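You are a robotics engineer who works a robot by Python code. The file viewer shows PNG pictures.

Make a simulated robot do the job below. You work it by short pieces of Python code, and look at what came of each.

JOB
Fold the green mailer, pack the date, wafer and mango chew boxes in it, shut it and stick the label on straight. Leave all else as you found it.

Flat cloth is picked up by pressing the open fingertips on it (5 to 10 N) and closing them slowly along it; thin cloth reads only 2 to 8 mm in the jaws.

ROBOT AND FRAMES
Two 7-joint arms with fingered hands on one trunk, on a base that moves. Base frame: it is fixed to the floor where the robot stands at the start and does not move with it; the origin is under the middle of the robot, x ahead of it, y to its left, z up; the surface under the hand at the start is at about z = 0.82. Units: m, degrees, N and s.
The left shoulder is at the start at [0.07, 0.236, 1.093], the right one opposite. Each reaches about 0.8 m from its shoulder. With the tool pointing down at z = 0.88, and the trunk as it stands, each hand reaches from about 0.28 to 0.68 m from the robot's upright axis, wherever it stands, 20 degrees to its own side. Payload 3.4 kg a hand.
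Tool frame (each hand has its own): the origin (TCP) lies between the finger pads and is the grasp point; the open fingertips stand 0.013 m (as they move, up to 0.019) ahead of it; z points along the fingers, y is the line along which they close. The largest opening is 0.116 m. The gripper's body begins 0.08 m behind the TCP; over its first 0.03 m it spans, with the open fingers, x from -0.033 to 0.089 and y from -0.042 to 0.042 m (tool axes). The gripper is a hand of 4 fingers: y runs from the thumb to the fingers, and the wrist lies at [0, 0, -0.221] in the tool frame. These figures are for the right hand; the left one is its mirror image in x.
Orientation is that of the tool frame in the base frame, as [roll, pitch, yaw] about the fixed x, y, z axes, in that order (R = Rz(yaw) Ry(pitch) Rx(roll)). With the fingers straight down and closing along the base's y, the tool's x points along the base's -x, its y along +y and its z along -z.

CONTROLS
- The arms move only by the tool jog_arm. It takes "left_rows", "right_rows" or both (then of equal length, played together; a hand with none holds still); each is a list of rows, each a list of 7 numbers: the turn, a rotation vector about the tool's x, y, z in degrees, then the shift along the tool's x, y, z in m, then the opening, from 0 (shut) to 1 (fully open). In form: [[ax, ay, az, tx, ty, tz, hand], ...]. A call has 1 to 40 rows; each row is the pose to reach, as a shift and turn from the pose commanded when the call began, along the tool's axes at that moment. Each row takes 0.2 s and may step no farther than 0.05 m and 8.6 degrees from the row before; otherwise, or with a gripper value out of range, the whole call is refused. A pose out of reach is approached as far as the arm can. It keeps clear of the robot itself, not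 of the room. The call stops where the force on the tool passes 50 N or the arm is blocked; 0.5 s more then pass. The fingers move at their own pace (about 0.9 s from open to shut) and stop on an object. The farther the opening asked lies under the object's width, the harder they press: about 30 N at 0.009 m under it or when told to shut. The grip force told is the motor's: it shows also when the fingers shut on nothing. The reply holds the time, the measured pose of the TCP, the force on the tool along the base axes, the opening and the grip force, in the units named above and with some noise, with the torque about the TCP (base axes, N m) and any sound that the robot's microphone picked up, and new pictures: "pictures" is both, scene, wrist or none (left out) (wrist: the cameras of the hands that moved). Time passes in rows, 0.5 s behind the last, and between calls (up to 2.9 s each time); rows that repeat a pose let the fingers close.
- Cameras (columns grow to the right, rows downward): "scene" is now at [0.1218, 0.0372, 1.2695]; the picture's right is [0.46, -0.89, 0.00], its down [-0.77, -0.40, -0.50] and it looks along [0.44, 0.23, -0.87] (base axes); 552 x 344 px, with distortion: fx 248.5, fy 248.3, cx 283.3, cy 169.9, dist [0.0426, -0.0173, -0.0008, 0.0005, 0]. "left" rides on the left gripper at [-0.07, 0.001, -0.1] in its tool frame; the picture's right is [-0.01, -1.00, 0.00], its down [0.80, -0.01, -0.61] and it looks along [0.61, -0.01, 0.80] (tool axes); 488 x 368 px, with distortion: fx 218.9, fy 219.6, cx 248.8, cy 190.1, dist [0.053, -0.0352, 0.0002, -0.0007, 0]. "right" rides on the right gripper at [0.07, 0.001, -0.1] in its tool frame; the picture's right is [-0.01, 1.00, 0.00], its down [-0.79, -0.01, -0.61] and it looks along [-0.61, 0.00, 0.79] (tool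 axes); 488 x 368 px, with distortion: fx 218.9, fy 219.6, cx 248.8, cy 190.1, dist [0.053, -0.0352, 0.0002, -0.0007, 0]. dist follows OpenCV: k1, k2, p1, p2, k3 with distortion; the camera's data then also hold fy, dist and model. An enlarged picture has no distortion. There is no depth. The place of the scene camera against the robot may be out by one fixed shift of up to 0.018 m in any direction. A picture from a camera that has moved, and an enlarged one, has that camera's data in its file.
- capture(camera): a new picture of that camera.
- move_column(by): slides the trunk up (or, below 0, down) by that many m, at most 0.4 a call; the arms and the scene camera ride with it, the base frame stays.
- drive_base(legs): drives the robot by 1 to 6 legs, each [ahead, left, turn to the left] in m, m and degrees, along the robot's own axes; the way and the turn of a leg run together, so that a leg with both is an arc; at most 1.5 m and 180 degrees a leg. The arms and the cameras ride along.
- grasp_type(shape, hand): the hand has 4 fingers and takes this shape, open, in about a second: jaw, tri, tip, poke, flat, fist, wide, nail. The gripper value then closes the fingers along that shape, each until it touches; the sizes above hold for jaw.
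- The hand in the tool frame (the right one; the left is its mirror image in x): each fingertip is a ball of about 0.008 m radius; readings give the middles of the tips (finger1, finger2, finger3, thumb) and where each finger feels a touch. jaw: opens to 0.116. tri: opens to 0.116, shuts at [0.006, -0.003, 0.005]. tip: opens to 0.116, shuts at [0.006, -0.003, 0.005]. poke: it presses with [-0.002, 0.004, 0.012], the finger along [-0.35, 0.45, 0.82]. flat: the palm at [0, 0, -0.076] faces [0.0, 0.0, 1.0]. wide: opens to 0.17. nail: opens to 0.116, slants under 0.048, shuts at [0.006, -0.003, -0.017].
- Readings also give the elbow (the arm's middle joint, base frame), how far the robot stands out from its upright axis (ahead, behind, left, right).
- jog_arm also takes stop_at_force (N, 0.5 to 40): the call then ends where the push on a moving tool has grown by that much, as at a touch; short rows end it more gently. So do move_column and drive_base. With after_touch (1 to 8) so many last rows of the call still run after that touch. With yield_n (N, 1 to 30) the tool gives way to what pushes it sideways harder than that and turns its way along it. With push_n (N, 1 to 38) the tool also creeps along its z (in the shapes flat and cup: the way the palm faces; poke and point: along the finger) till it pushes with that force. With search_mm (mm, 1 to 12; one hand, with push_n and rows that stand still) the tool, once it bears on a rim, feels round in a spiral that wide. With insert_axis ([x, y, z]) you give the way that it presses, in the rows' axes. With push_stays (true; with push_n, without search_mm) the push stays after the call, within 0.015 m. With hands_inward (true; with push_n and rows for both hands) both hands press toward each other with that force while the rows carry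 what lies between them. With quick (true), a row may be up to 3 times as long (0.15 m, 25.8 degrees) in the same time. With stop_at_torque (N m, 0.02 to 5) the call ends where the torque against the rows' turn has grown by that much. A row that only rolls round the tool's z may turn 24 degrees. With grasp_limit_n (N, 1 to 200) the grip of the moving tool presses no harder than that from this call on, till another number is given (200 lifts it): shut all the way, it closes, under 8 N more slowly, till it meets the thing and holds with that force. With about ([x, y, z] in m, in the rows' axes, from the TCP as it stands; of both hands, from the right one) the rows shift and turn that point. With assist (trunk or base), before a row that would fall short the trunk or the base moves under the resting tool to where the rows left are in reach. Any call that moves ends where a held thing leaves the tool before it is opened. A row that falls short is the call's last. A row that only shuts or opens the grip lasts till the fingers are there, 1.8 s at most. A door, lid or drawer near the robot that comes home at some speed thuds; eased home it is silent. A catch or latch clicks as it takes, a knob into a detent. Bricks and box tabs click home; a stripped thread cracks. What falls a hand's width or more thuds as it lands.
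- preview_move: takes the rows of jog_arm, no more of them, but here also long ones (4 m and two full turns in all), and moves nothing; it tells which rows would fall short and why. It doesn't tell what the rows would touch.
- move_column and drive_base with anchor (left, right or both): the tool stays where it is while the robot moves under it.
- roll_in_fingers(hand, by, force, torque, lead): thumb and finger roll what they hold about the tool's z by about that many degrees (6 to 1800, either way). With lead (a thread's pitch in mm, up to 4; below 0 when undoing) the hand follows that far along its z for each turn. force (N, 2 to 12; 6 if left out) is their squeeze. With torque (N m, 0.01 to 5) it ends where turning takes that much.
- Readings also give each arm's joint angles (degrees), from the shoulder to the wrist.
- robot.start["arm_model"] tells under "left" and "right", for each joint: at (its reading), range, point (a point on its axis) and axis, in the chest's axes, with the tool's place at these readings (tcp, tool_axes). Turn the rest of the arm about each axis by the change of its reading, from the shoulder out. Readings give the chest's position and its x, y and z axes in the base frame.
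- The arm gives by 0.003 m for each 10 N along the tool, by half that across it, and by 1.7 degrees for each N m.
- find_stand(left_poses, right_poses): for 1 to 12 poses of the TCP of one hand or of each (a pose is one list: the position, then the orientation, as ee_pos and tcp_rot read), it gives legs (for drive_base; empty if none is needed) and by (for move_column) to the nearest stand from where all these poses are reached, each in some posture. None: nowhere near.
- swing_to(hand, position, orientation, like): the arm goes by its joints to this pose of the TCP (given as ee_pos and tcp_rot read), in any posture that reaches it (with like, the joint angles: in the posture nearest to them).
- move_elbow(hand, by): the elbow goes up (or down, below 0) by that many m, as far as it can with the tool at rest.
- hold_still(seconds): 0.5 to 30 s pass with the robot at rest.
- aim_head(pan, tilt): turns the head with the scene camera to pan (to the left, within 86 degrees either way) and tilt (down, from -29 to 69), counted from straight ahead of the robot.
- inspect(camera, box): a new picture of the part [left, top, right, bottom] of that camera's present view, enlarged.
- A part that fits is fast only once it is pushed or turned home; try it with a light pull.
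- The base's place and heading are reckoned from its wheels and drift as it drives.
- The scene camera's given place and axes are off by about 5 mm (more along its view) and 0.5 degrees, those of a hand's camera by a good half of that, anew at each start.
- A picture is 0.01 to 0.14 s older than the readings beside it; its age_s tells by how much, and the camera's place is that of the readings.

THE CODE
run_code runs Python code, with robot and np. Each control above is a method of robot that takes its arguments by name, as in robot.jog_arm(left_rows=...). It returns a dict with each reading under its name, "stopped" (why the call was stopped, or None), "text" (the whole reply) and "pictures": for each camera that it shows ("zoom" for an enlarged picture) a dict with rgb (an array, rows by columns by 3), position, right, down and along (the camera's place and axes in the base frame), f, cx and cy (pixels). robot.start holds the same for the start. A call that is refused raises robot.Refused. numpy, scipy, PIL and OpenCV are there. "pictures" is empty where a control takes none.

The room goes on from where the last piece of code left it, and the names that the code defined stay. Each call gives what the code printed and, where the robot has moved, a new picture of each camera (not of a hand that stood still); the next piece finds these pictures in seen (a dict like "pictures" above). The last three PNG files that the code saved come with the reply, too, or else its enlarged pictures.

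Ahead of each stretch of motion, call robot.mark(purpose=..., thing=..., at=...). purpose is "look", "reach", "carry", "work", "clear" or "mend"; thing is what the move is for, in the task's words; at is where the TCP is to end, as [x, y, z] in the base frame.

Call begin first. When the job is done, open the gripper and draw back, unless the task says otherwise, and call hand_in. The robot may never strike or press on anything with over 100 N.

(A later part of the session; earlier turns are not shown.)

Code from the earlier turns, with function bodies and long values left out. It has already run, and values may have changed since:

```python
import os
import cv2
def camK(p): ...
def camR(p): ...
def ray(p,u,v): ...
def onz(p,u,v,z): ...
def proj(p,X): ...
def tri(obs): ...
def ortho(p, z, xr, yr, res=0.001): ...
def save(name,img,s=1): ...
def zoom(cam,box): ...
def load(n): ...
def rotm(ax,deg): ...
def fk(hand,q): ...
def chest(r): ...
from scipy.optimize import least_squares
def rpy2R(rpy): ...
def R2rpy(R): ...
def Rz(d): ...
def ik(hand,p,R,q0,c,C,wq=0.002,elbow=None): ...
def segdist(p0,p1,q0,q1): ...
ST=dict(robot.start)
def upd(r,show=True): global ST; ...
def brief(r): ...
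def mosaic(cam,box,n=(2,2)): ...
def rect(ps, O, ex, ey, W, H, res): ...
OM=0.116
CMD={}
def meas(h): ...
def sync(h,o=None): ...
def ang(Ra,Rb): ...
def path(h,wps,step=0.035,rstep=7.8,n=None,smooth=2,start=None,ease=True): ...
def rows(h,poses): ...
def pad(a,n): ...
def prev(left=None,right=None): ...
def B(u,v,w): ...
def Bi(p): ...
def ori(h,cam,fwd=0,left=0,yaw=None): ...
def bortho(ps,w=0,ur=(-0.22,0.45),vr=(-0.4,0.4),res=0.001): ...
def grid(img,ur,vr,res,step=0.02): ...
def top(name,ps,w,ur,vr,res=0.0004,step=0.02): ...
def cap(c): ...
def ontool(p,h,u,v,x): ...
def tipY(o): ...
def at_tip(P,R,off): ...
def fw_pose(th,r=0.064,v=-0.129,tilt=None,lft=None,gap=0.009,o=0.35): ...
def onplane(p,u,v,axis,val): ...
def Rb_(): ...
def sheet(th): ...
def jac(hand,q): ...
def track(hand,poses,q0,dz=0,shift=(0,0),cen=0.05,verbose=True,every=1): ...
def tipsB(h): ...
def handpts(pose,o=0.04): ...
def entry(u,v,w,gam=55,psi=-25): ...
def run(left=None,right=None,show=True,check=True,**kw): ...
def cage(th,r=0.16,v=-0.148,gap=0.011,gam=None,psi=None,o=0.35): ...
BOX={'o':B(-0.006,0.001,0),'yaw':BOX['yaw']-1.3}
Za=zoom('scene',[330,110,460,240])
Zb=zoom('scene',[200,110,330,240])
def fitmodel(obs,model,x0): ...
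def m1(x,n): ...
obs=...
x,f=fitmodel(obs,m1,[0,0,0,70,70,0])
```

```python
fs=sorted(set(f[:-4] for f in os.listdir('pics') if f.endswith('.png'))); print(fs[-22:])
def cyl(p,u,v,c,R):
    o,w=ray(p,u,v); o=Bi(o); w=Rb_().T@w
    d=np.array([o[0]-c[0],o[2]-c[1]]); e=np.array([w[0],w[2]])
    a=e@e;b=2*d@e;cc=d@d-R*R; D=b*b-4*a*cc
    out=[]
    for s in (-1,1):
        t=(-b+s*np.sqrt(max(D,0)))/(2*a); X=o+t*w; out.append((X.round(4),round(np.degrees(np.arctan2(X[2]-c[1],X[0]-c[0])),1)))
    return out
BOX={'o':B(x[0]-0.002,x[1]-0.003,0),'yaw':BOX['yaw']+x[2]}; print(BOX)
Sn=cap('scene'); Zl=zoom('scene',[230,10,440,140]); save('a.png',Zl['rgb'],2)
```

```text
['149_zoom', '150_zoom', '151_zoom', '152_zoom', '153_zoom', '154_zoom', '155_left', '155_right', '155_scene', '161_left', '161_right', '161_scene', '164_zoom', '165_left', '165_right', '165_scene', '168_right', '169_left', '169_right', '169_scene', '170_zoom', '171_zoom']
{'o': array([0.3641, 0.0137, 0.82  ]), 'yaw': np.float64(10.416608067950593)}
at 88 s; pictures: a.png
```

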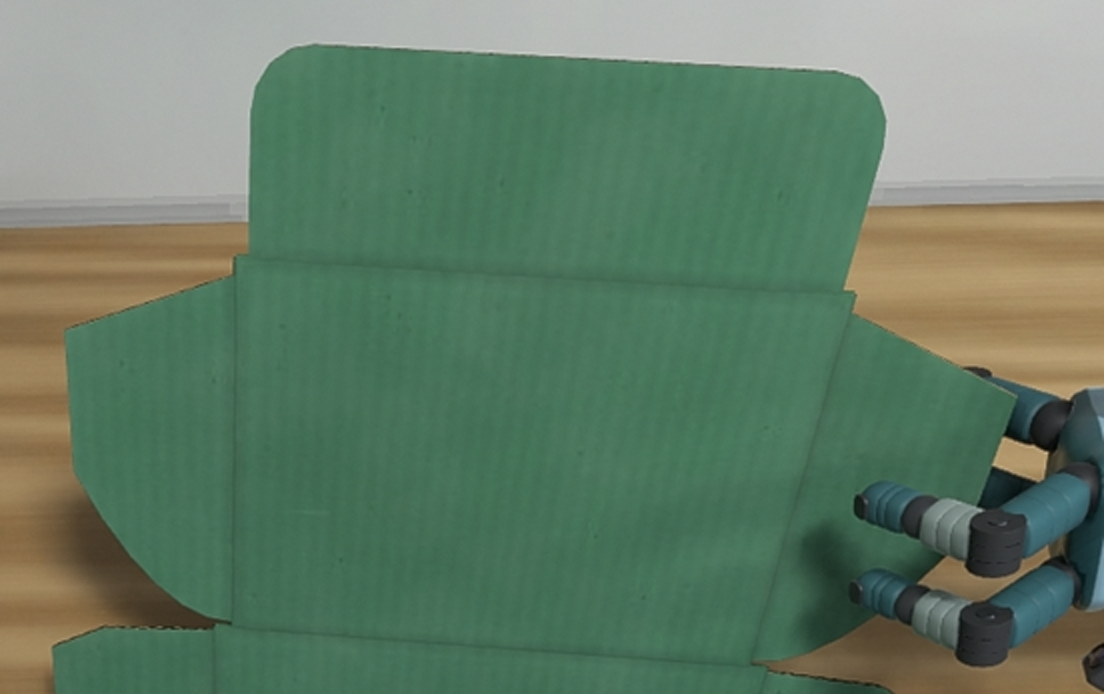

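```python
def m2(x,n):
    tb,tl,du=x; tb=np.radians(tb); tl=np.radians(tl); sg={'L':1,'R':-1}[n[0]]
    c=np.array([0.080+du,0,0.003]); t=c+0.077*np.array([np.cos(tb),0,np.sin(tb)]); e=t+0.161*np.array([np.cos(tl),0,np.sin(tl)])
    P={'bt':t+[0,sg*0.127,0],'le':e+[0,sg*0.119,0],'bc':c+[0,sg*0.127,0]}[n[1:]]
    return B(*(P+[0.002,0.003,0.002]))
print(fitmodel([(Za,'Rbt',450,139,2),(Zb,'Lbt',581,98,2),(Za,'Rbc',414,282,2),(Zb,'Lbc',579,238,2),(Zl,'Lle',234,256,2),(Zl,'Rle',855,292,2)],m2,[60,75,0]))
Zm=load('164_zoom')
print(fitmodel([(Zm,'Rbt',537,166,1.5),(Zm,'Lbt',208,139,1.5),(Zm,'Lle',183,283,1.5),(Zm,'Rle',586,319,1.5)],m2,[140,160,0]))
print(fitmodel([(Zm,'Rbt',537,166,1.5),(Zm,'Lbt',208,139,1.5),(Zm,'Lle',183,283,1.5),(Zm,'Rle',586,319,1.5)],lambda x,n:m2([x[0],x[1],0],n),[140,160]))
```

```text
(array([64.8284, 66.9866,  0.003 ]), array([ 0.5788,  0.2134,  0.1775, -0.4186, -1.2871, -0.3918,  0.2866,  0.4459,  2.1108, -0.4026,  0.3277,  0.9573]))
(array([144.6606, 153.2506,   0.0078]), array([ 1.2835,  0.5171, -0.2484, -0.1386, -0.6946, -0.8233, -1.0776,  0.4269]))
(array([139.1437, 152.9712]), array([ 3.1462,  0.4727, -0.9171, -0.3924, -1.8239, -0.4146,  2.0585,  1.2511]))
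at 88 s; pictures: none, as the robot has not moved
```

```python
from matplotlib.path import Path as MPath
```

```text
Traceback (most recent call last):
  File "code50", line 2, in <module>
    from matplotlib.path import Path as MPath
ModuleNotFoundError: No module named 'matplotlib'
at 88 s; pictures: none, as the robot has not moved
```

```python
SHAPE={'left':'jaw','right':'nail'}
def finger_yz(o,shape):
    y=0.008+o*OM/2; z=0.005
    if shape=='nail' and o*OM<0.05: y=0.0058+o*OM/2; z=-0.016
    m=np.array([0.030,-0.082]); t=np.array([y,z]); d=np.linalg.norm(t-m); e=(t-m)/d
    k=(m+t)/2+np.array([e[1],-e[0]])*np.sqrt(max(0.049**2-d*d/4,0))
    return m,k,t
def hand_caps(h,pose,shape=None):
    p,R,o=pose; shape=shape or SHAPE[h]; s=1 if h=='right' else -1; m,k,t=finger_yz(o,shape); C=[]
    for nm,x,sy in (('f1',0.019,1),('f2',-0.019,1),('f3',-0.019,-1),('th',0.019,-1)):
        P=lambda a:np.array([s*x,sy*a[0],a[1]])
        C+=[(nm+'tip',P(t),P(t),0.008),(nm+'dist',P(t*0.75+k*0.25),P(k),0.009),(nm+'prox',P(k),P(m),0.0118)]
    for x in (-0.012,0.012):
        for z in (-0.098,-0.115): C.append(('palm',np.array([x,-0.021,z]),np.array([x,0.021,z]),0.023))
    C+=[('wrist',np.array([0,0,-0.15]),np.array([0,0,-0.2]),0.04),('j6',np.array([0,0,-0.221]),np.array([0,0,-0.221]),0.06),
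        ('darkbox',np.array([-s*0.044,0,-0.098]),np.array([-s*0.044,0,-0.125]),0.015),('cam',np.array([s*0.074,0,-0.102]),np.array([s*0.074,0,-0.102]),0.02),('stalk',np.array([s*0.03,0,-0.115]),np.array([s*0.07,0,-0.112]),0.012)]
    return [(n,Bi(p+R@a),Bi(p+R@b),r) for n,a,b,r in C]
def polypts(poly,d=0.004):
    poly=np.array(poly,float); lo=poly.min(0); hi=poly.max(0)
    G=np.array([(a,b) for a in np.arange(lo[0],hi[0],d) for b in np.arange(lo[1],hi[1],d)])
    cn=(poly*1e5).astype(np.int32); G=G[[cv2.pointPolygonTest(cn,(float(g[0]*1e5),float(g[1]*1e5)),False)>0 for g in G]]
    E=[a+(b-a)*t for a,b in zip(poly,np.roll(poly,-1,0)) for t in np.arange(0,1,0.002/np.linalg.norm(b-a))]
    return np.vstack([G,E])
def rc(l,hw): return [(0,-hw),(l,-hw),(l,hw),(0,hw)]
PG={'wall':polypts(rc(0.077,0.127)),'ear':polypts([(0,0.003),(0.072,0.003),(0.077,0.007),(0.077,0.061),(0.053,0.073),(0,0.076)]),
    'lid':polypts(rc(0.161,0.119)),'tuck':polypts([(0,-0.113),(0.055,-0.113),(0.068,-0.106),(0.073,-0.092),(0.073,0.092),(0.068,0.106),(0.055,0.113),(0,0.113)]),
    'wing':polypts([(0,0.002),(0.015,0.006),(0.03,0.016),(0.046,0.034),(0.069,0.070),(0.069,0.130),(0,0.154)]),
    'outer':polypts(rc(0.078,0.082)),'strip':polypts(rc(0.008,0.078),0.002),'inner':polypts(rc(0.076,0.077)),'base':polypts([(-0.08,-0.129),(0.08,-0.129),(0.08,0.129),(-0.08,0.129)],0.005)}
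def turn(d,n,a):
    a=np.radians(a); return d*np.cos(a)+n*np.sin(a), n*np.cos(a)-d*np.sin(a)
U_,V_,W_=np.eye(3)
def frames(S):
    """origin, direction away from the hinge, second axis, inner normal, outline of each panel (mid-planes, box frame)"""
    F={'base':(np.array([0,0,0.0015]),U_,V_,W_,'base')}
    for nm,sg in (('F',-1),('B',1)):
        o=np.array([sg*0.081,0,0.002]); d,n=turn(sg*U_,W_,S[nm]); F[nm]=(o,d,V_,n,'wall')
        for sd,sv in (('L',1),('R',-1)):
            d2,n2=turn(sv*V_,n,S['e'+nm+sd]); F['e'+nm+sd]=(o+sv*0.127*V_,d2,d,n2,'ear')
        if nm=='B':
            o2=o+0.077*d; d2,n2=turn(d,n,S['lid']); F['lid']=(o2,d2,V_,n2,'lid')
            d3,n3=turn(d2,n2,S['tuck']); F['tuck']=(o2+0.161*d2,d3,V_,n3,'tuck')
            for sd,sv in (('L',1),('R',-1)):
                d3,n3=turn(sv*V_,n2,S['w'+sd]); F['w'+sd]=(o2+sv*0.119*V_,d3,d2,n3,'wing')
    for sd,sv in (('L',1),('R',-1)):
        o=np.array([0,sv*0.130,0.002]); d,n=turn(sv*V_,W_,S['o'+sd]); F['o'+sd]=(o,d,U_,n,'outer')
        o=o+0.078*d; d,n=turn(d,n,S['i'+sd]/2); F['s'+sd]=(o,d,U_,n,'strip')
        o=o+0.008*d; d,n=turn(d,n,S['i'+sd]/2); F['i'+sd]=(o,d,U_,n,'inner')
    return F
def panels(S): return {k:o+PG[g][:,:1]*d+PG[g][:,1:]*e for k,(o,d,e,n,g) in frames(S).items()}
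S_=dict(F=65,B=64,lid=2,tuck=0,wL=0,wR=0,eFL=0,eFR=0,eBL=0,eBR=0,oL=0,oR=0,iL=0,iR=0)
def pd_(P,a,b):
    d=b-a; t=np.clip((P-a)@d/max(d@d,1e-12),0,1); return np.sqrt((((P-a)-t[:,None]*d)**2).sum(1).min())
def clear(h,pose,S,thr=0.004,shape=None,other=None,extra=None):
    PN=panels(S); out=[]
    if extra: PN.update(extra)
    caps=hand_caps(h,pose,shape)
    for n,a,b,r in caps:
        for k,P in PN.items():
            d=pd_(P,a,b)-r-0.0015
            if d<thr: out.append((round(d*1000,1),n,k))
        d=min(a[2],b[2])-r
        if d<thr: out.append((round(d*1000,1),n,'table'))
        if other is not None:
            for n2,a2,b2,r2 in other:
                d=pd_(a2+(b2-a2)*np.linspace(0,1,8)[:,None],a,b)-r-r2
                if d<thr+0.006: out.append((round(d*1000,1),n,'OTHER '+n2))
    return ' '.join(f'{n}/{k}:{d}' for d,n,k in sorted(out)[:7])
def overlay(p,S,name,s=2,hands=(),off=(0.002,0.003,0.002)):
    img=cv2.resize(np.ascontiguousarray(p['rgb']),None,fx=s,fy=s,interpolation=cv2.INTER_CUBIC)
    OUT={'wall':rc(0.077,0.127),'ear':[(0,0.003),(0.077,0.005),(0.077,0.061),(0.053,0.073),(0,0.076)],'lid':rc(0.161,0.119),'tuck':rc(0.073,0.113),'wing':[(0,0.002),(0.03,0.016),(0.046,0.034),(0.069,0.070),(0.069,0.130),(0,0.154)],'outer':rc(0.078,0.082),'strip':rc(0.008,0.078),'inner':rc(0.076,0.077),'base':[(-0.08,-0.129),(0.08,-0.129),(0.08,0.129),(-0.08,0.129)]}
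    for k,(o,d,e,n,g) in frames(S).items():
        Q=np.array(OUT[g]); Q=np.vstack([a+(b-a)*np.linspace(0,1,12)[:,None] for a,b in zip(Q,np.roll(Q,-1,0))])
        X=np.array([B(*(o+a*d+b*e+np.array(off))) for a,b in Q]); Xc=(X-np.array(p['position']))@camR(p)
        ok=(Xc[:,2]>0.02)&(np.linalg.norm(Xc[:,:2],axis=1)<1.45*Xc[:,2]); uv=(proj(p,X)+0.5)*s-0.5
        for i in range(len(uv)-1):
            if ok[i] and ok[i+1]: cv2.line(img,tuple(int(round(z)) for z in uv[i]),tuple(int(round(z)) for z in uv[i+1]),(255,0,255),1)
    for h in hands:
        for n,a,b,r in hand_caps(h,meas(h)+(CMD[h][2],)):
            for c in (a,b):
                X=B(*(c+np.array(off))); uv=(proj(p,X)[0]+0.5)*s; z=(X-np.array(p['position']))@np.array(p['along'])
                if z>0.03: cv2.circle(img,tuple(int(t) for t in uv),int(r/z*p['f']*s),(255,255,0),1)
    save(name,img)
Z=zoom('scene',[140,10,520,245]); overlay(Z,S_,'a.png',2,hands=('left','right'))
```

```text
at 88 s; pictures: a.png
```

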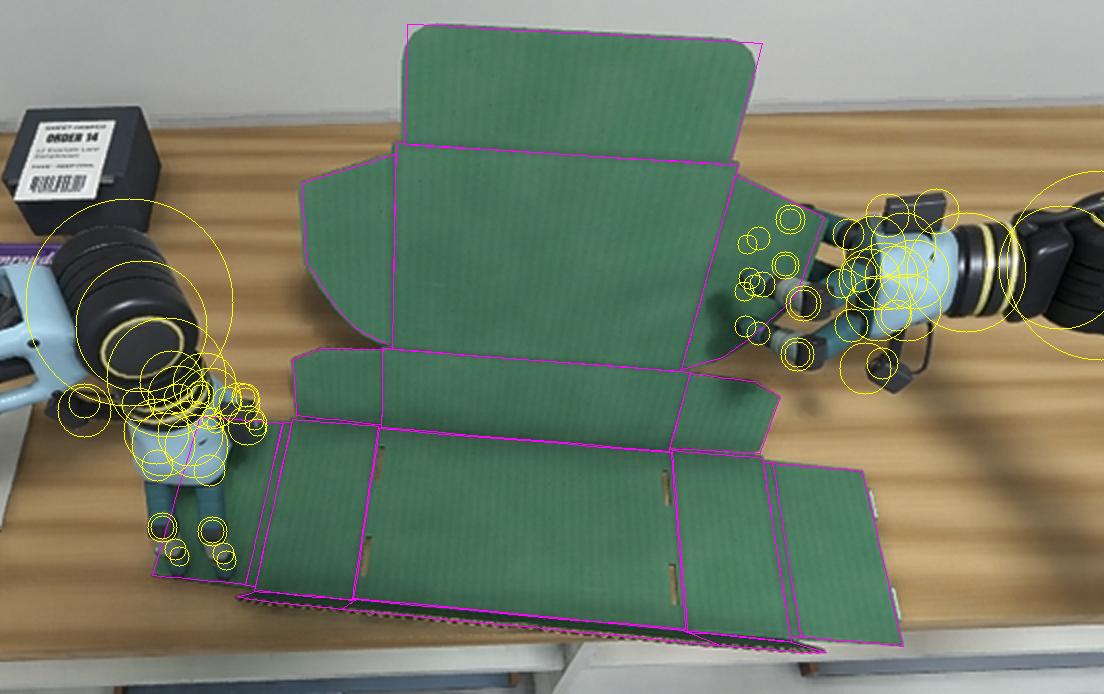

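```python
_hc=hand_caps
def hand_caps(h,pose,shape=None):
    C=_hc(h,pose,shape); p,R,o=pose; s=1 if h=='right' else -1; c=Bi(p+R@np.array([s*0.078,0,-0.109]))
    return [x if x[0]!='cam' else ('cam',c,c,0.019) for x in C]
def press_back(th,r=0.066,v=-0.075,lean=None,lft=0,o=0.35,gap=0.0105):
    rr,n=sheet(th)
    R=ori('right',0,fwd=-lean,left=lft)
    c=B(*(np.array([0.081,v,0.002])+r*rr-gap*n))
    return (at_tip(c,R,[-0.019,-tipY(o),-0.016]),R,o)
seq=[(85,cage(85,r=0.152)),(100,cage(100,r=0.143)),(113,cage(113,r=0.135,gam=-28)),(124,cage(124,r=0.128,gam=-50,psi=12,v=-0.15,o=0.38)),
(133,cage(133,r=0.123,gam=-74,psi=5,v=-0.151,o=0.39)),(138,cage(138,r=0.12,gam=-95,psi=0,v=-0.149,o=0.39)),(142,cage(142,r=0.095,gam=-95,psi=0,v=-0.11)),
(148,press_back(148,r=0.075,v=-0.08,lean=24)),(158,press_back(158,lean=15)),(168,press_back(168,lean=8)),(174,press_back(174,lean=4))]
for t,ps_ in seq:
    S=dict(S_,B=t,lid=min(0,155-t)); print(t,Bi(ps_[0]).round(3),clear('right',ps_,S))
back=[(160,press_back(160,lean=13)),(145,press_back(145,lean=17)),(130,press_back(130,lean=18,lft=5,v=-0.08)),(115,press_back(115,lean=20,lft=12,v=-0.09)),(100,press_back(100,lean=24,lft=20,v=-0.10)),(85,press_back(85,lean=32,lft=25,v=-0.11)),(76,press_back(76,lean=38,lft=28,v=-0.12))]
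for t,ps_ in back:
    S=dict(S_,B=t,lid=min(0,155-t)); print(t,Bi(ps_[0]).round(3),clear('right',ps_,S))
Pa=path('right',[x[1] for x in seq],step=0.022); Pb=path('right',[x[1] for x in back],step=0.022,start=Pa[-1])
r=prev(right=Pa); r=prev(right=Pa[::2]+Pb)
```

```text
85 [ 0.079 -0.132  0.149] f3tip/wR:1.1 thtip/wR:1.1
100 [ 0.04  -0.136  0.136] thtip/wR:1.1 f3tip/wR:1.3
113 [ 0.01  -0.146  0.118] thtip/wR:1.1 f3tip/wR:1.4
124 [-0.007 -0.159  0.1  ] f3tip/wR:2.2 thtip/wR:2.3
133 [-0.013 -0.171  0.085] f3tip/wR:1.6 thtip/wR:1.7
138 [-0.011 -0.176  0.08 ] f3tip/wR:0.6 thtip/wR:0.7
142 [ 0.003 -0.137  0.058] thtip/B:0.9 thtip/lid:0.9 f3tip/lid:1.1
148 [ 0.034 -0.106  0.028] f2tip/eBR:1.0 f3tip/B:1.1 f3tip/lid:1.2 f2tip/B:2.1 f2tip/wR:3.2
158 [ 0.038 -0.101  0.016] f2tip/B:1.0 f2tip/eBR:1.0 f3tip/B:1.2
168 [ 0.035 -0.101  0.008] f2tip/B:1.0 f2tip/eBR:1.0 f3tip/B:1.2 f1tip/B:3.7 f1tip/eBR:3.7 thtip/B:3.7
174 [ 0.034 -0.101  0.002] f2tip/B:1.0 f2tip/eBR:1.0 f3tip/B:1.2 f1tip/B:2.3 f1tip/eBR:2.3 thtip/B:2.3
160 [ 0.037 -0.101  0.015] f2tip/B:1.0 f2tip/eBR:1.0 f3tip/B:1.2
145 [ 0.046 -0.101  0.028] f2tip/B:1.0 f2tip/eBR:1.0 f3tip/B:1.2
130 [ 0.06  -0.104  0.036] f2tip/eBR:-1.9 f2tip/B:-0.6 f3tip/B:1.2 f2dist/eBR:3.2
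115 [ 0.075 -0.111  0.04 ] f2tip/eBR:-3.2 f2dist/eBR:0.0 f3tip/B:1.3
100 [ 0.091 -0.117  0.039] f2tip/eBR:-1.7 f2dist/eBR:0.7 f3tip/B:1.2
85 [ 0.105 -0.123  0.035] f3tip/B:1.2 f2tip/eBR:3.1 f3dist/B:3.2 f3dist/lid:3.2
76 [ 0.112 -0.131  0.03 ] f3tip/B:1.2 f3dist/B:2.2 f3dist/lid:2.2 f3dist/wR:3.2 f3tip/eBR:3.2
24 rows: every row is in reach
right fingertips at the last pose, as now bent (base frame): [[0.441, -0.101, 0.836], [0.404, -0.108, 0.838], [0.394, -0.056, 0.837], [0.431, -0.049, 0.835]]
20 rows: right hand would fall short: row 20 (row 20: the arm is stretched; short by 0.004 m and 2.0 degrees; the last pose is in reach with the trunk moved by -0.05 m; with assist the robot looks for a place from which the rows are in reach)
right fingertips at the last pose, as now bent (base frame): [[0.528, -0.113, 0.838], [0.5, -0.13, 0.859], [0.491, -0.083, 0.883], [0.518, -0.067, 0.863]]
at 88 s; pictures: scene
```

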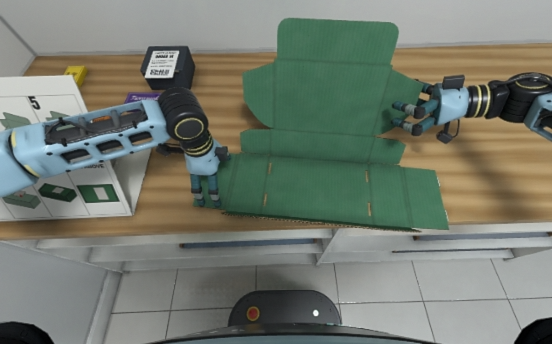

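```python
robot.mark(purpose='work', thing='green mailer: crease the back wall flat', at=press_back(174,lean=4,v=-0.055)[0].tolist())
Pa=path('right',[x[1] for x in seq[:7]],step=0.022)
r=run(right=Pa)
Z=zoom('scene',[180,100,480,290]); overlay(Z,dict(S_,B=138,lid=8),'a.png',2)
```

```text
t=92.6 stopped=None
 left: p=[0.3192, 0.2641, 0.8336] rpy=[-179.9, 0.2, -78.9] F=[0.4, 2.1, 22.7] M=[-0.09, 0.2, -0.11] open=0.111 grip=0.1 q=[62.1, 46.8, -84.5, 107.5, 67.3, -81.6, -123.4] elb=[0.0911, 0.4594, 1.1102]
 right: p=[0.3903, -0.1225, 0.8802] rpy=[175.2, 37.8, 10.9] F=[-1.6, -8.8, 9.5] M=[0.17, -0.04, -0.07] open=0.028 grip=0.9 q=[72.7, 41.0, -91.6, 81.8, -77.2, 105.1, -43.9] elb=[0.3419, -0.3114, 1.1356]
 left_still pressing with: 24
 left_touch: [[-0.018, 0.0652, 0.01], [0.0195, 0.0659, 0.0104], [0.019, -0.0655, 0.0107], [-0.0178, -0.0636, 0.0112]]
 right_touch: [None, None, [-0.0142, -0.0183, -0.0104], [0.0213, -0.0181, -0.0099]]
 right joints allow a turn about the tool's z of: [220.0, -130.0]
  err right [-2.  -2.2  1.8] 0.4
at 93 s; pictures: scene, right, a.png
```

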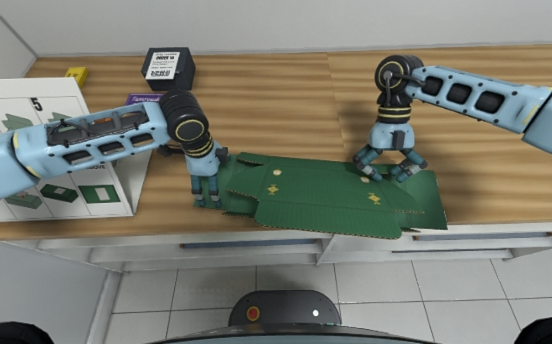

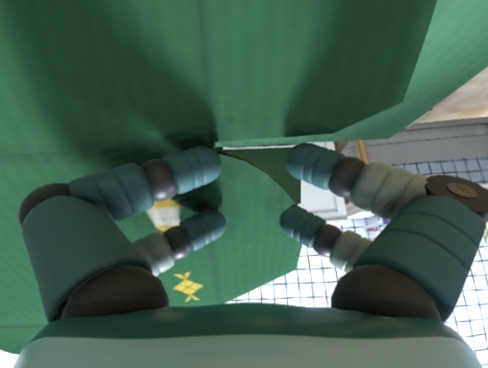

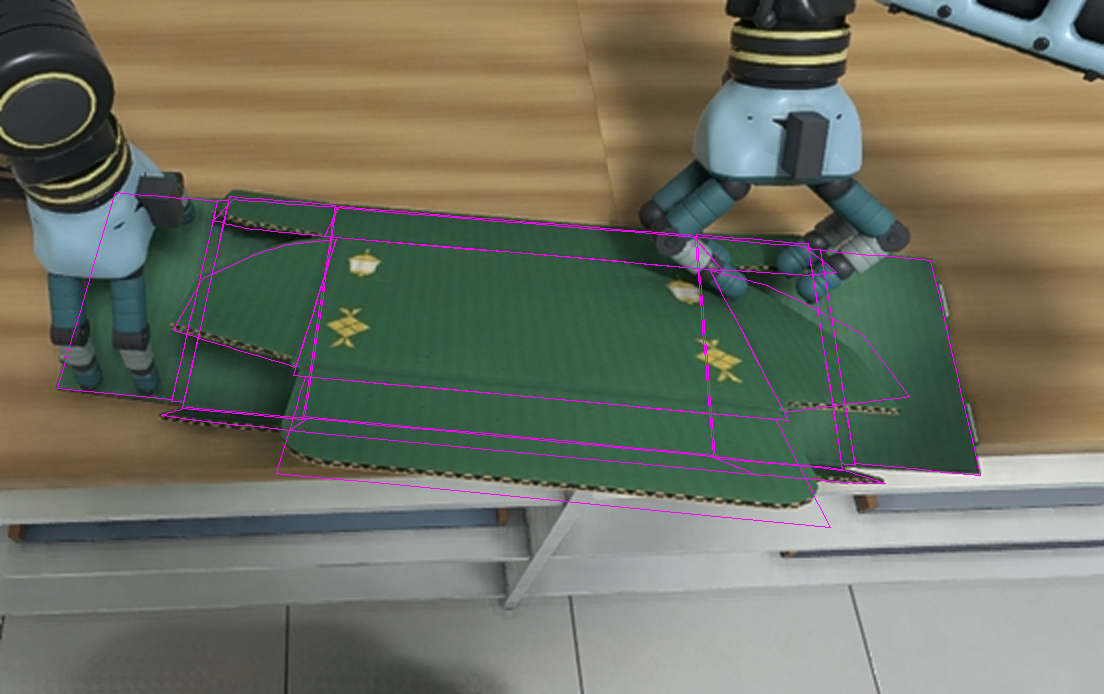

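```python
print(ST['right_fingertips'], tipsB('right'))
a=zoom('right',[150,110,330,245]); save('a.png',a['rgb'],2)
b=zoom('scene',[340,135,432,195]); save('b.png',b['rgb'],2)
```

```text
[[0.0184, 0.0238, -0.0169], [-0.0185, 0.0238, -0.0167], [-0.0191, -0.0206, -0.0194], [0.0192, -0.0199, -0.0188]] [[ 0.0274 -0.1608  0.0638]
 [-0.0019 -0.1611  0.0863]
 [-0.0033 -0.1166  0.0858]
 [ 0.0266 -0.1171  0.0619]]
at 93 s; pictures: a.png, b.png
```

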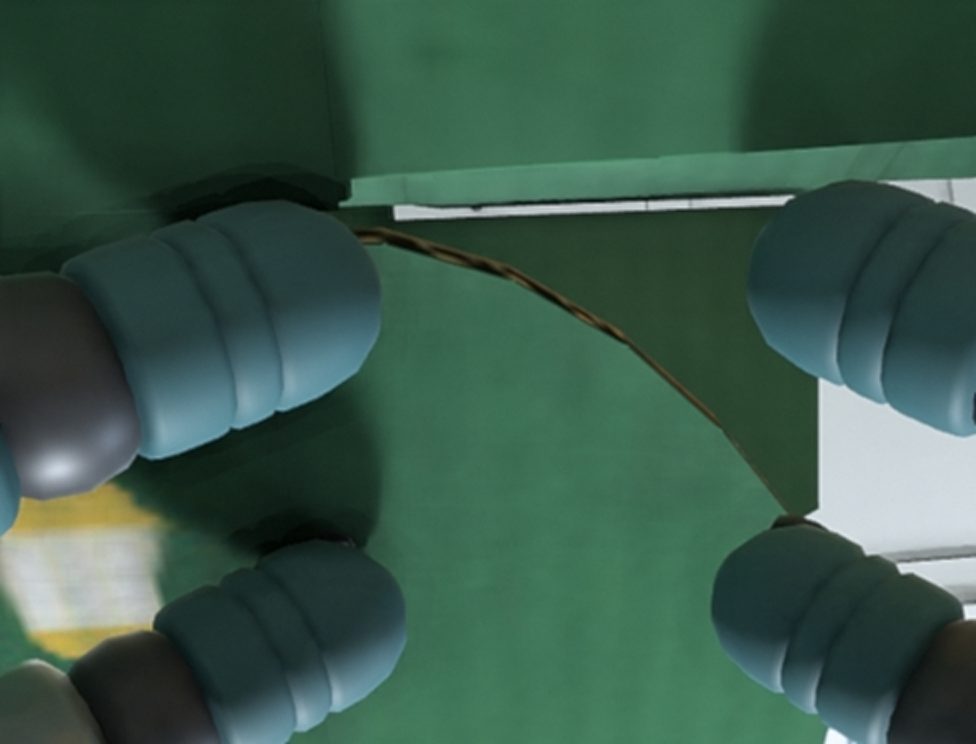

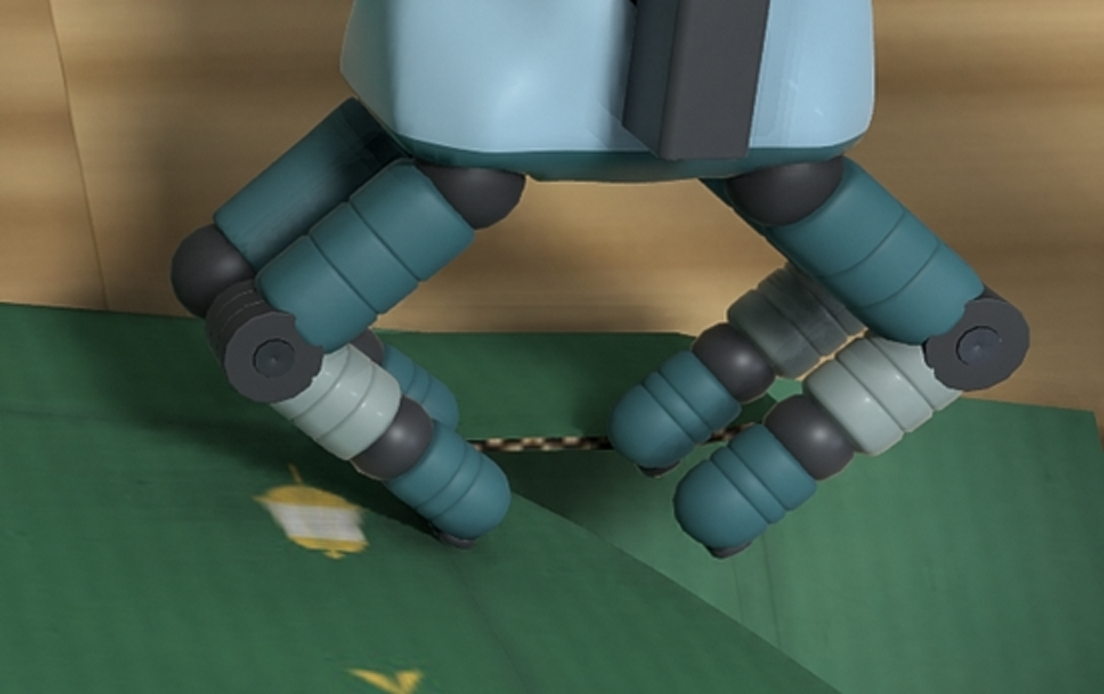

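```python
def lpress(th,r=0.062,v=0.06,lean=20,gap=0.0105,o=0.05):
    rr,n=sheet(th); R=ori('left',-270,fwd=-lean)
    return (at_tip(B(*(np.array([0.081,v,0.002])+r*rr-gap*n)),R,[0,0.008+o*OM/2,0.005]),R,o)
p,R,o=CMD['right']; rr,n=sheet(140)
Wr=(p+Rb_()@(np.array([0,-0.008,0])+0.003*rr),R,o)
Lw=[(CMD['left'][0]+[0,0,0.035],None,0.8),(B(0.04,0.245,0.085),ori('left',-270,fwd=-12),0.3),(B(0.062,0.17,0.092),ori('left',-270,fwd=-26),0.05),lpress(140,lean=28,gap=0.035,v=0.08),lpress(140,lean=28,gap=0.016)]
Lp=path('left',Lw,step=0.03)
S=dict(S_,B=139,lid=4)
for x in Lp[2::2]+[Lp[-1]]: print(Bi(x[0]).round(3),clear('left',x,S,other=hand_caps('right',Wr)))
for t,l in ((140,28),(150,22),(160,16),(174,8)): print(t,clear('left',lpress(t,lean=l),dict(S_,B=t,lid=min(0,153-t)),other=hand_caps('right',Wr)))
r=prev(left=Lp+[lpress(t,lean=l) for t,l in ((150,22),(160,16),(174,8))])
```

```text
[0.027 0.248 0.07 ] 
[0.051 0.208 0.088] 
[0.063 0.152 0.087] 
[0.067 0.096 0.072] 
[0.056 0.06  0.053] 
[0.056 0.06  0.053] 
140 f2tip/B:1.2 f1tip/B:1.4
150 f2tip/B:1.2 f1tip/B:1.4
160 f2tip/B:1.2 f1tip/B:1.4 f3tip/B:2.5 thtip/B:2.7
174 f3tip/B:0.2 thtip/B:0.4 f2tip/B:1.2 f1tip/B:1.4
14 rows: every row is in reach
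left fingertips at the last pose, as now bent (base frame): [[0.318, 0.087, 0.843], [0.326, 0.049, 0.843], [0.449, 0.072, 0.825], [0.442, 0.109, 0.825]]
at 93 s; pictures: scene
```

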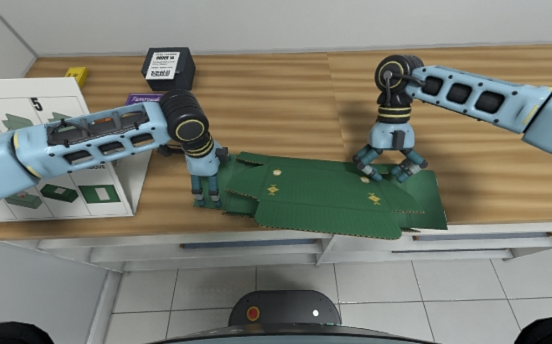

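```python
robot.mark(purpose='mend', thing='green mailer: ease the caught right fingertips', at=Wr[0].tolist())
r=run(right=[Wr]*2)
robot.mark(purpose='reach', thing='green mailer: back wall', at=Lp[-1][0].tolist())
r=run(left=Lp)
Z=zoom('scene',[180,100,480,290]); overlay(Z,dict(S_,B=138,lid=8),'a.png',2)
```

```text
t=94.0 stopped=None
 left: p=[0.3194, 0.2643, 0.8338] rpy=[180.0, 0.1, -78.8] F=[0.3, -1.4, 22.7] M=[-0.04, 0.17, -0.02] open=0.1117 grip=0.1 q=[62.2, 47.0, -84.4, 107.8, 67.4, -81.6, -123.3] elb=[0.0901, 0.4584, 1.109]
 right: p=[0.3922, -0.1258, 0.8816] rpy=[175.5, 37.7, 11.0] F=[2.8, 1.0, 5.0] M=[0.13, -0.1, -0.05] open=0.0356 grip=0.5 q=[72.7, 42.2, -91.5, 82.8, -77.4, 105.0, -44.2] elb=[0.3419, -0.3173, 1.1393]
 left_still pressing with: 24
 left_touch: [[-0.0189, 0.0647, 0.0111], [0.0177, 0.0641, 0.0117], [0.0191, -0.0637, 0.0112], [-0.0186, -0.0648, 0.0105]]
 right_touch: [None, None, [-0.0133, -0.0243, -0.0067], [0.019, -0.0245, -0.0078]]
 right joints allow a turn about the tool's z of: [220.0, -130.0]
  err right [0.8 2.8 1.3] 0.6
t=97.9 stopped=None
 left: p=[0.4079, 0.0831, 0.8704] rpy=[151.9, 0.2, -79.7] F=[-0.4, 0.1, -0.4] M=[0.03, -0.03, 0.0] open=0.0048 grip=0.1 q=[73.2, -16.1, -84.6, 24.5, 90.2, -102.5, -144.1] elb=[0.2253, 0.2021, 1.131]
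 right: p=[0.3922, -0.1263, 0.8813] rpy=[175.5, 37.7, 11.2] F=[-1.0, 0.5, 6.4] M=[0.2, -0.06, 0.07] open=0.0367 grip=0.7 q=[73.0, 42.8, -91.3, 83.7, -77.1, 105.3, -43.9] elb=[0.3423, -0.3195, 1.1359]
 right_touch: [None, None, None, [0.021, -0.0246, -0.0078]]
 left joints allow a turn about the tool's z of: [20.0, -310.0]
  err left [-0.2  0.3 -3. ] 0.3
at 98 s; pictures: scene, right, left, a.png
```

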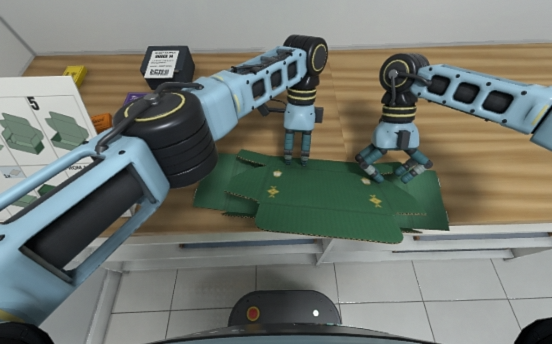

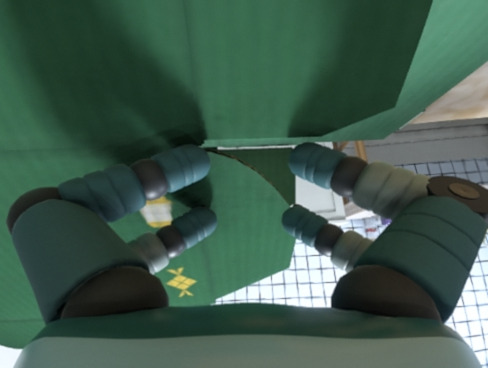

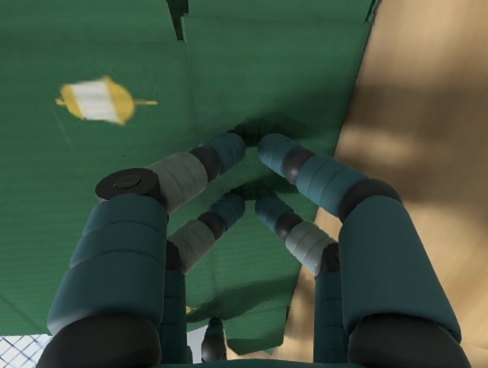

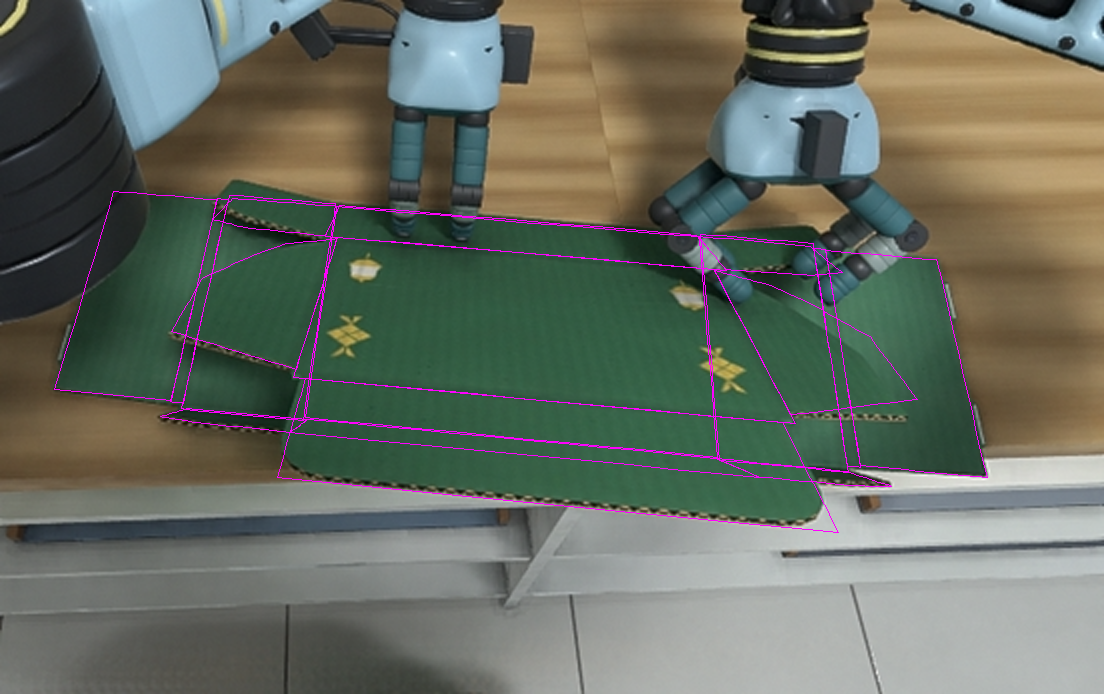

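```python
robot.mark(purpose='work', thing='green mailer: crease the back wall flat', at=lpress(176,lean=12)[0].tolist())
P=path('left',[lpress(t,lean=l) for t,l in ((142,27),(150,23),(160,18),(170,14),(176,12))],step=0.01)
r=run(left=P+[P[-1]]*5,stop_at_force=22)
print(tipsB('left'))
Z=zoom('scene',[180,100,480,290]); overlay(Z,dict(S_,B=174,lid=-22,F=50),'a.png',2)
```

```text
t=98.9 stopped=stopped in row 2 (right hand): the held thing left the tool; the commanded pose is now the measured one
 left: p=[0.4049, 0.083, 0.8699] rpy=[152.5, 0.3, -79.6] F=[0.7, 1.1, 1.0] M=[0.0, -0.02, 0.0] open=0.0049 grip=0.1 q=[72.7, -13.0, -84.2, 30.6, 89.8, -102.1, -141.1] elb=[0.2265, 0.2171, 1.1262]
 right: p=[0.3928, -0.1286, 0.8806] rpy=[175.5, 37.7, 11.5] F=[-0.7, -1.0, 3.7] M=[0.15, -0.02, 0.04] open=0.0401 grip=0.1 q=[73.1, 42.8, -91.3, 83.9, -77.2, 105.4, -44.0] elb=[0.3423, -0.3195, 1.1359]
 left_touch: [[-0.0176, 0.0104, 0.0138], [0.0194, 0.0107, 0.0145], None, None]
 right_touch: [None, None, None, [0.0199, -0.0257, -0.0074]]
 left joints allow a turn about the tool's z of: [30.0, -310.0]
 stopped in row 2 (right hand): the held thing left the tool; the commanded pose is now the measured one
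  err left [0. 0. 0.] 0.0
[[0.042  0.0796 0.0508]
 [0.0413 0.041  0.0514]
 [0.0601 0.042  0.04  ]
 [0.0607 0.0798 0.0408]]
at 99 s; pictures: scene, right, a.png
```

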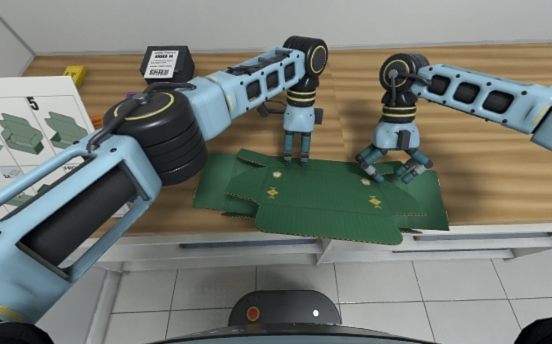

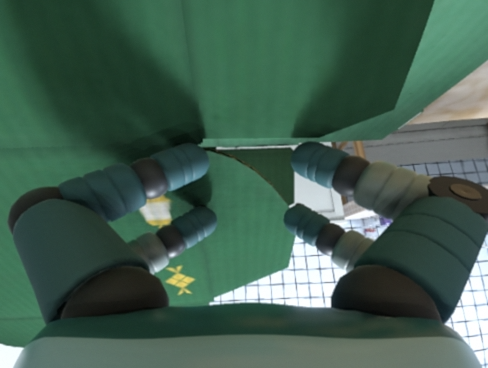

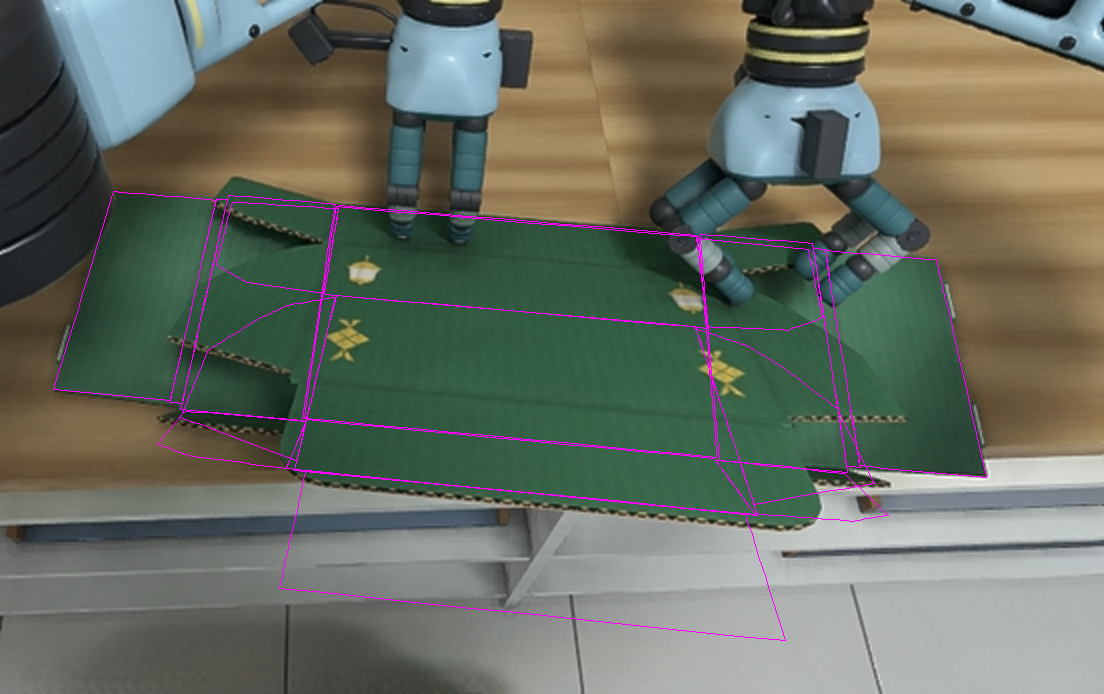

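```python
sync('left',0.05); sync('right',0.35)
P=path('left',[lpress(t,lean=l) for t,l in ((150,23),(160,18),(170,14),(176,12))],step=0.01)
r=run(left=P+[P[-1]]*5,stop_at_force=22)
print(tipsB('left'))
Z=zoom('scene',[180,100,480,290]); overlay(Z,dict(S_,B=174,lid=-22,F=50),'a.png',2)
```

```text
t=100.5 stopped=stopped in row 3 (left hand): the force on the tool changed by as much as was asked; the commanded pose now lies on the row's line, as far along as the tool got
 left: p=[0.3984, 0.0819, 0.8653] rpy=[158.6, 0.1, -79.7] F=[-0.1, -0.3, 0.6] M=[-0.01, -0.01, 0.01] open=0.0049 grip=0.1 q=[71.3, -3.2, -84.2, 51.6, 87.2, -97.6, -130.7] elb=[0.2248, 0.2627, 1.1166]
 right: p=[0.395, -0.1264, 0.8796] rpy=[175.6, 37.7, 11.2] F=[-0.1, -0.1, 1.3] M=[0.03, 0.0, -0.02] open=0.0405 grip=0.1 q=[73.0, 42.8, -91.2, 83.7, -77.1, 105.5, -43.9] elb=[0.3421, -0.319, 1.1347]
 right_touch: [None, None, [-0.0222, -0.0247, -0.0065], None]
 left joints allow a turn about the tool's z of: [40.0, -300.0]
 stopped in row 3 (left hand): the force on the tool changed by as much as was asked; the commanded pose now lies on the row's line, as far along as the tool got
  err left [0. 0. 0.] 0.0
[[0.0307 0.0802 0.0449]
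 [0.0307 0.0419 0.044 ]
 [0.0544 0.042  0.0363]
 [0.0551 0.0798 0.0371]]
at 101 s; pictures: scene, left, a.png
```

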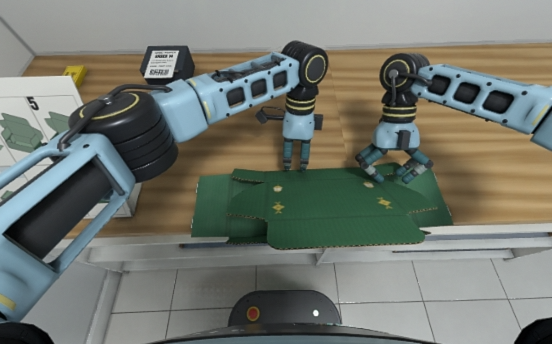

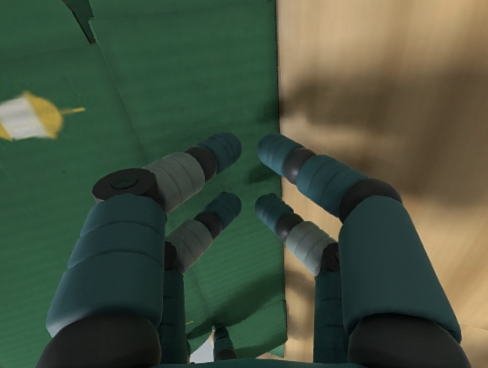

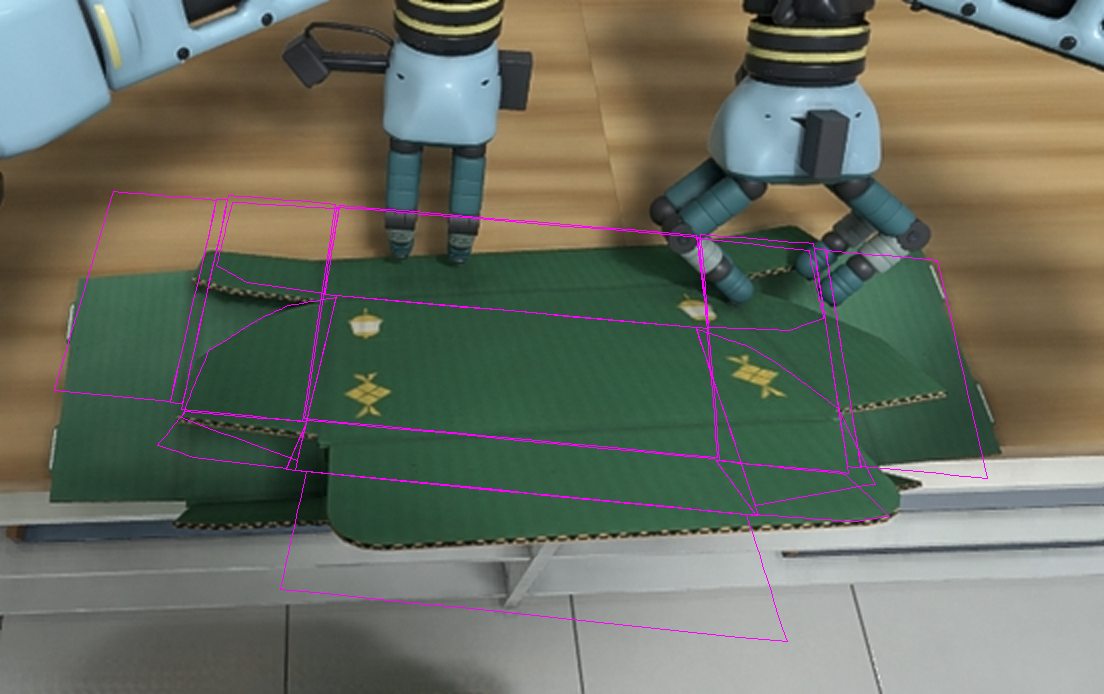

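```python
OFF=np.array([0.002,0.003,0.002])
def PT(S,k,a,b,c=0):
    o,d,e,n,g=frames(S)[k]; return o+a*d+b*e+c*n
def fitbox(obs,S,free=(),apply=True):
    """obs: (picture,(panel,a,b,c),u,v,scale)"""
    global BOX
    def f(x):
        S2=dict(S,**{k:x[3+i] for i,k in enumerate(free)})
        return np.concatenate([proj(p,B(*(Rz(x[2])@PT(S2,*q)+[x[0],x[1],0]+(OFF if p['position'][2]>1.25 else 0))))[0]-(np.array([u,v])+0.5)/s+0.5 for p,q,u,v,s in obs])
    s=least_squares(f,[0,0,0]+[S[k] for k in free],x_scale=[0.01,0.01,2]+[5]*len(free)); x=s.x
    print('shift',x[:3],{k:round(x[3+i],1) for i,k in enumerate(free)},'res',s.fun.round(1))
    if apply: BOX={'o':B(x[0],x[1],0),'yaw':float(BOX['yaw']+x[2])}; print(BOX)
    return dict(S,**{k:float(x[3+i]) for i,k in enumerate(free)})
obs=[(Z,('iL',0.076,0.077,0.0015),79,280,2),(Z,('iL',0.076,-0.077,0.0015),50,501,2),(Z,('iR',0.076,-0.077,0.0015),1001,453,2),
(Z,('lid',0.161,0.119,0),320,446,2),(Z,('lid',0,0.119,0),325,301,2),(Z,('tuck',0.073,0.085,0),372,546,2),(Z,('eFL',0.077,0.061,0),174,525,2)]
S=fitbox(obs,dict(S_,B=140,lid=4),free=('B','lid','F'))
overlay(Z,S,'a.png',2); print(tipsB('right'),tipsB('left'))
print([onplane(Z,u/2,v/2,2,0.002) for u,v in [(20,492),(1080,455)]])
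```

```text
shift [-0.0291  0.0001  8.0208] {'B': np.float64(138.5), 'lid': np.float64(1.8), 'F': np.float64(62.4)} res [-1.6 -2.9 -3.4 -1.5 -1.9  2.8 -4.2 -0.8 -0.7  0.4 10.6  0.3 -3.5  0.1]
{'o': array([0.3354, 0.0085, 0.82  ]), 'yaw': 18.437443718230398}
[[ 0.0351 -0.1752  0.0613]
 [ 0.0059 -0.1718  0.0848]
 [ 0.0118 -0.1188  0.082 ]
 [ 0.04   -0.1222  0.0598]] [[0.0704 0.071  0.0449]
 [0.0651 0.0331 0.044 ]
 [0.0886 0.0299 0.0363]
 [0.0946 0.0672 0.0371]]
[array([-0.0697,  0.3102,  0.002 ]), array([-0.0738, -0.3442,  0.002 ])]
at 101 s; pictures: a.png
```

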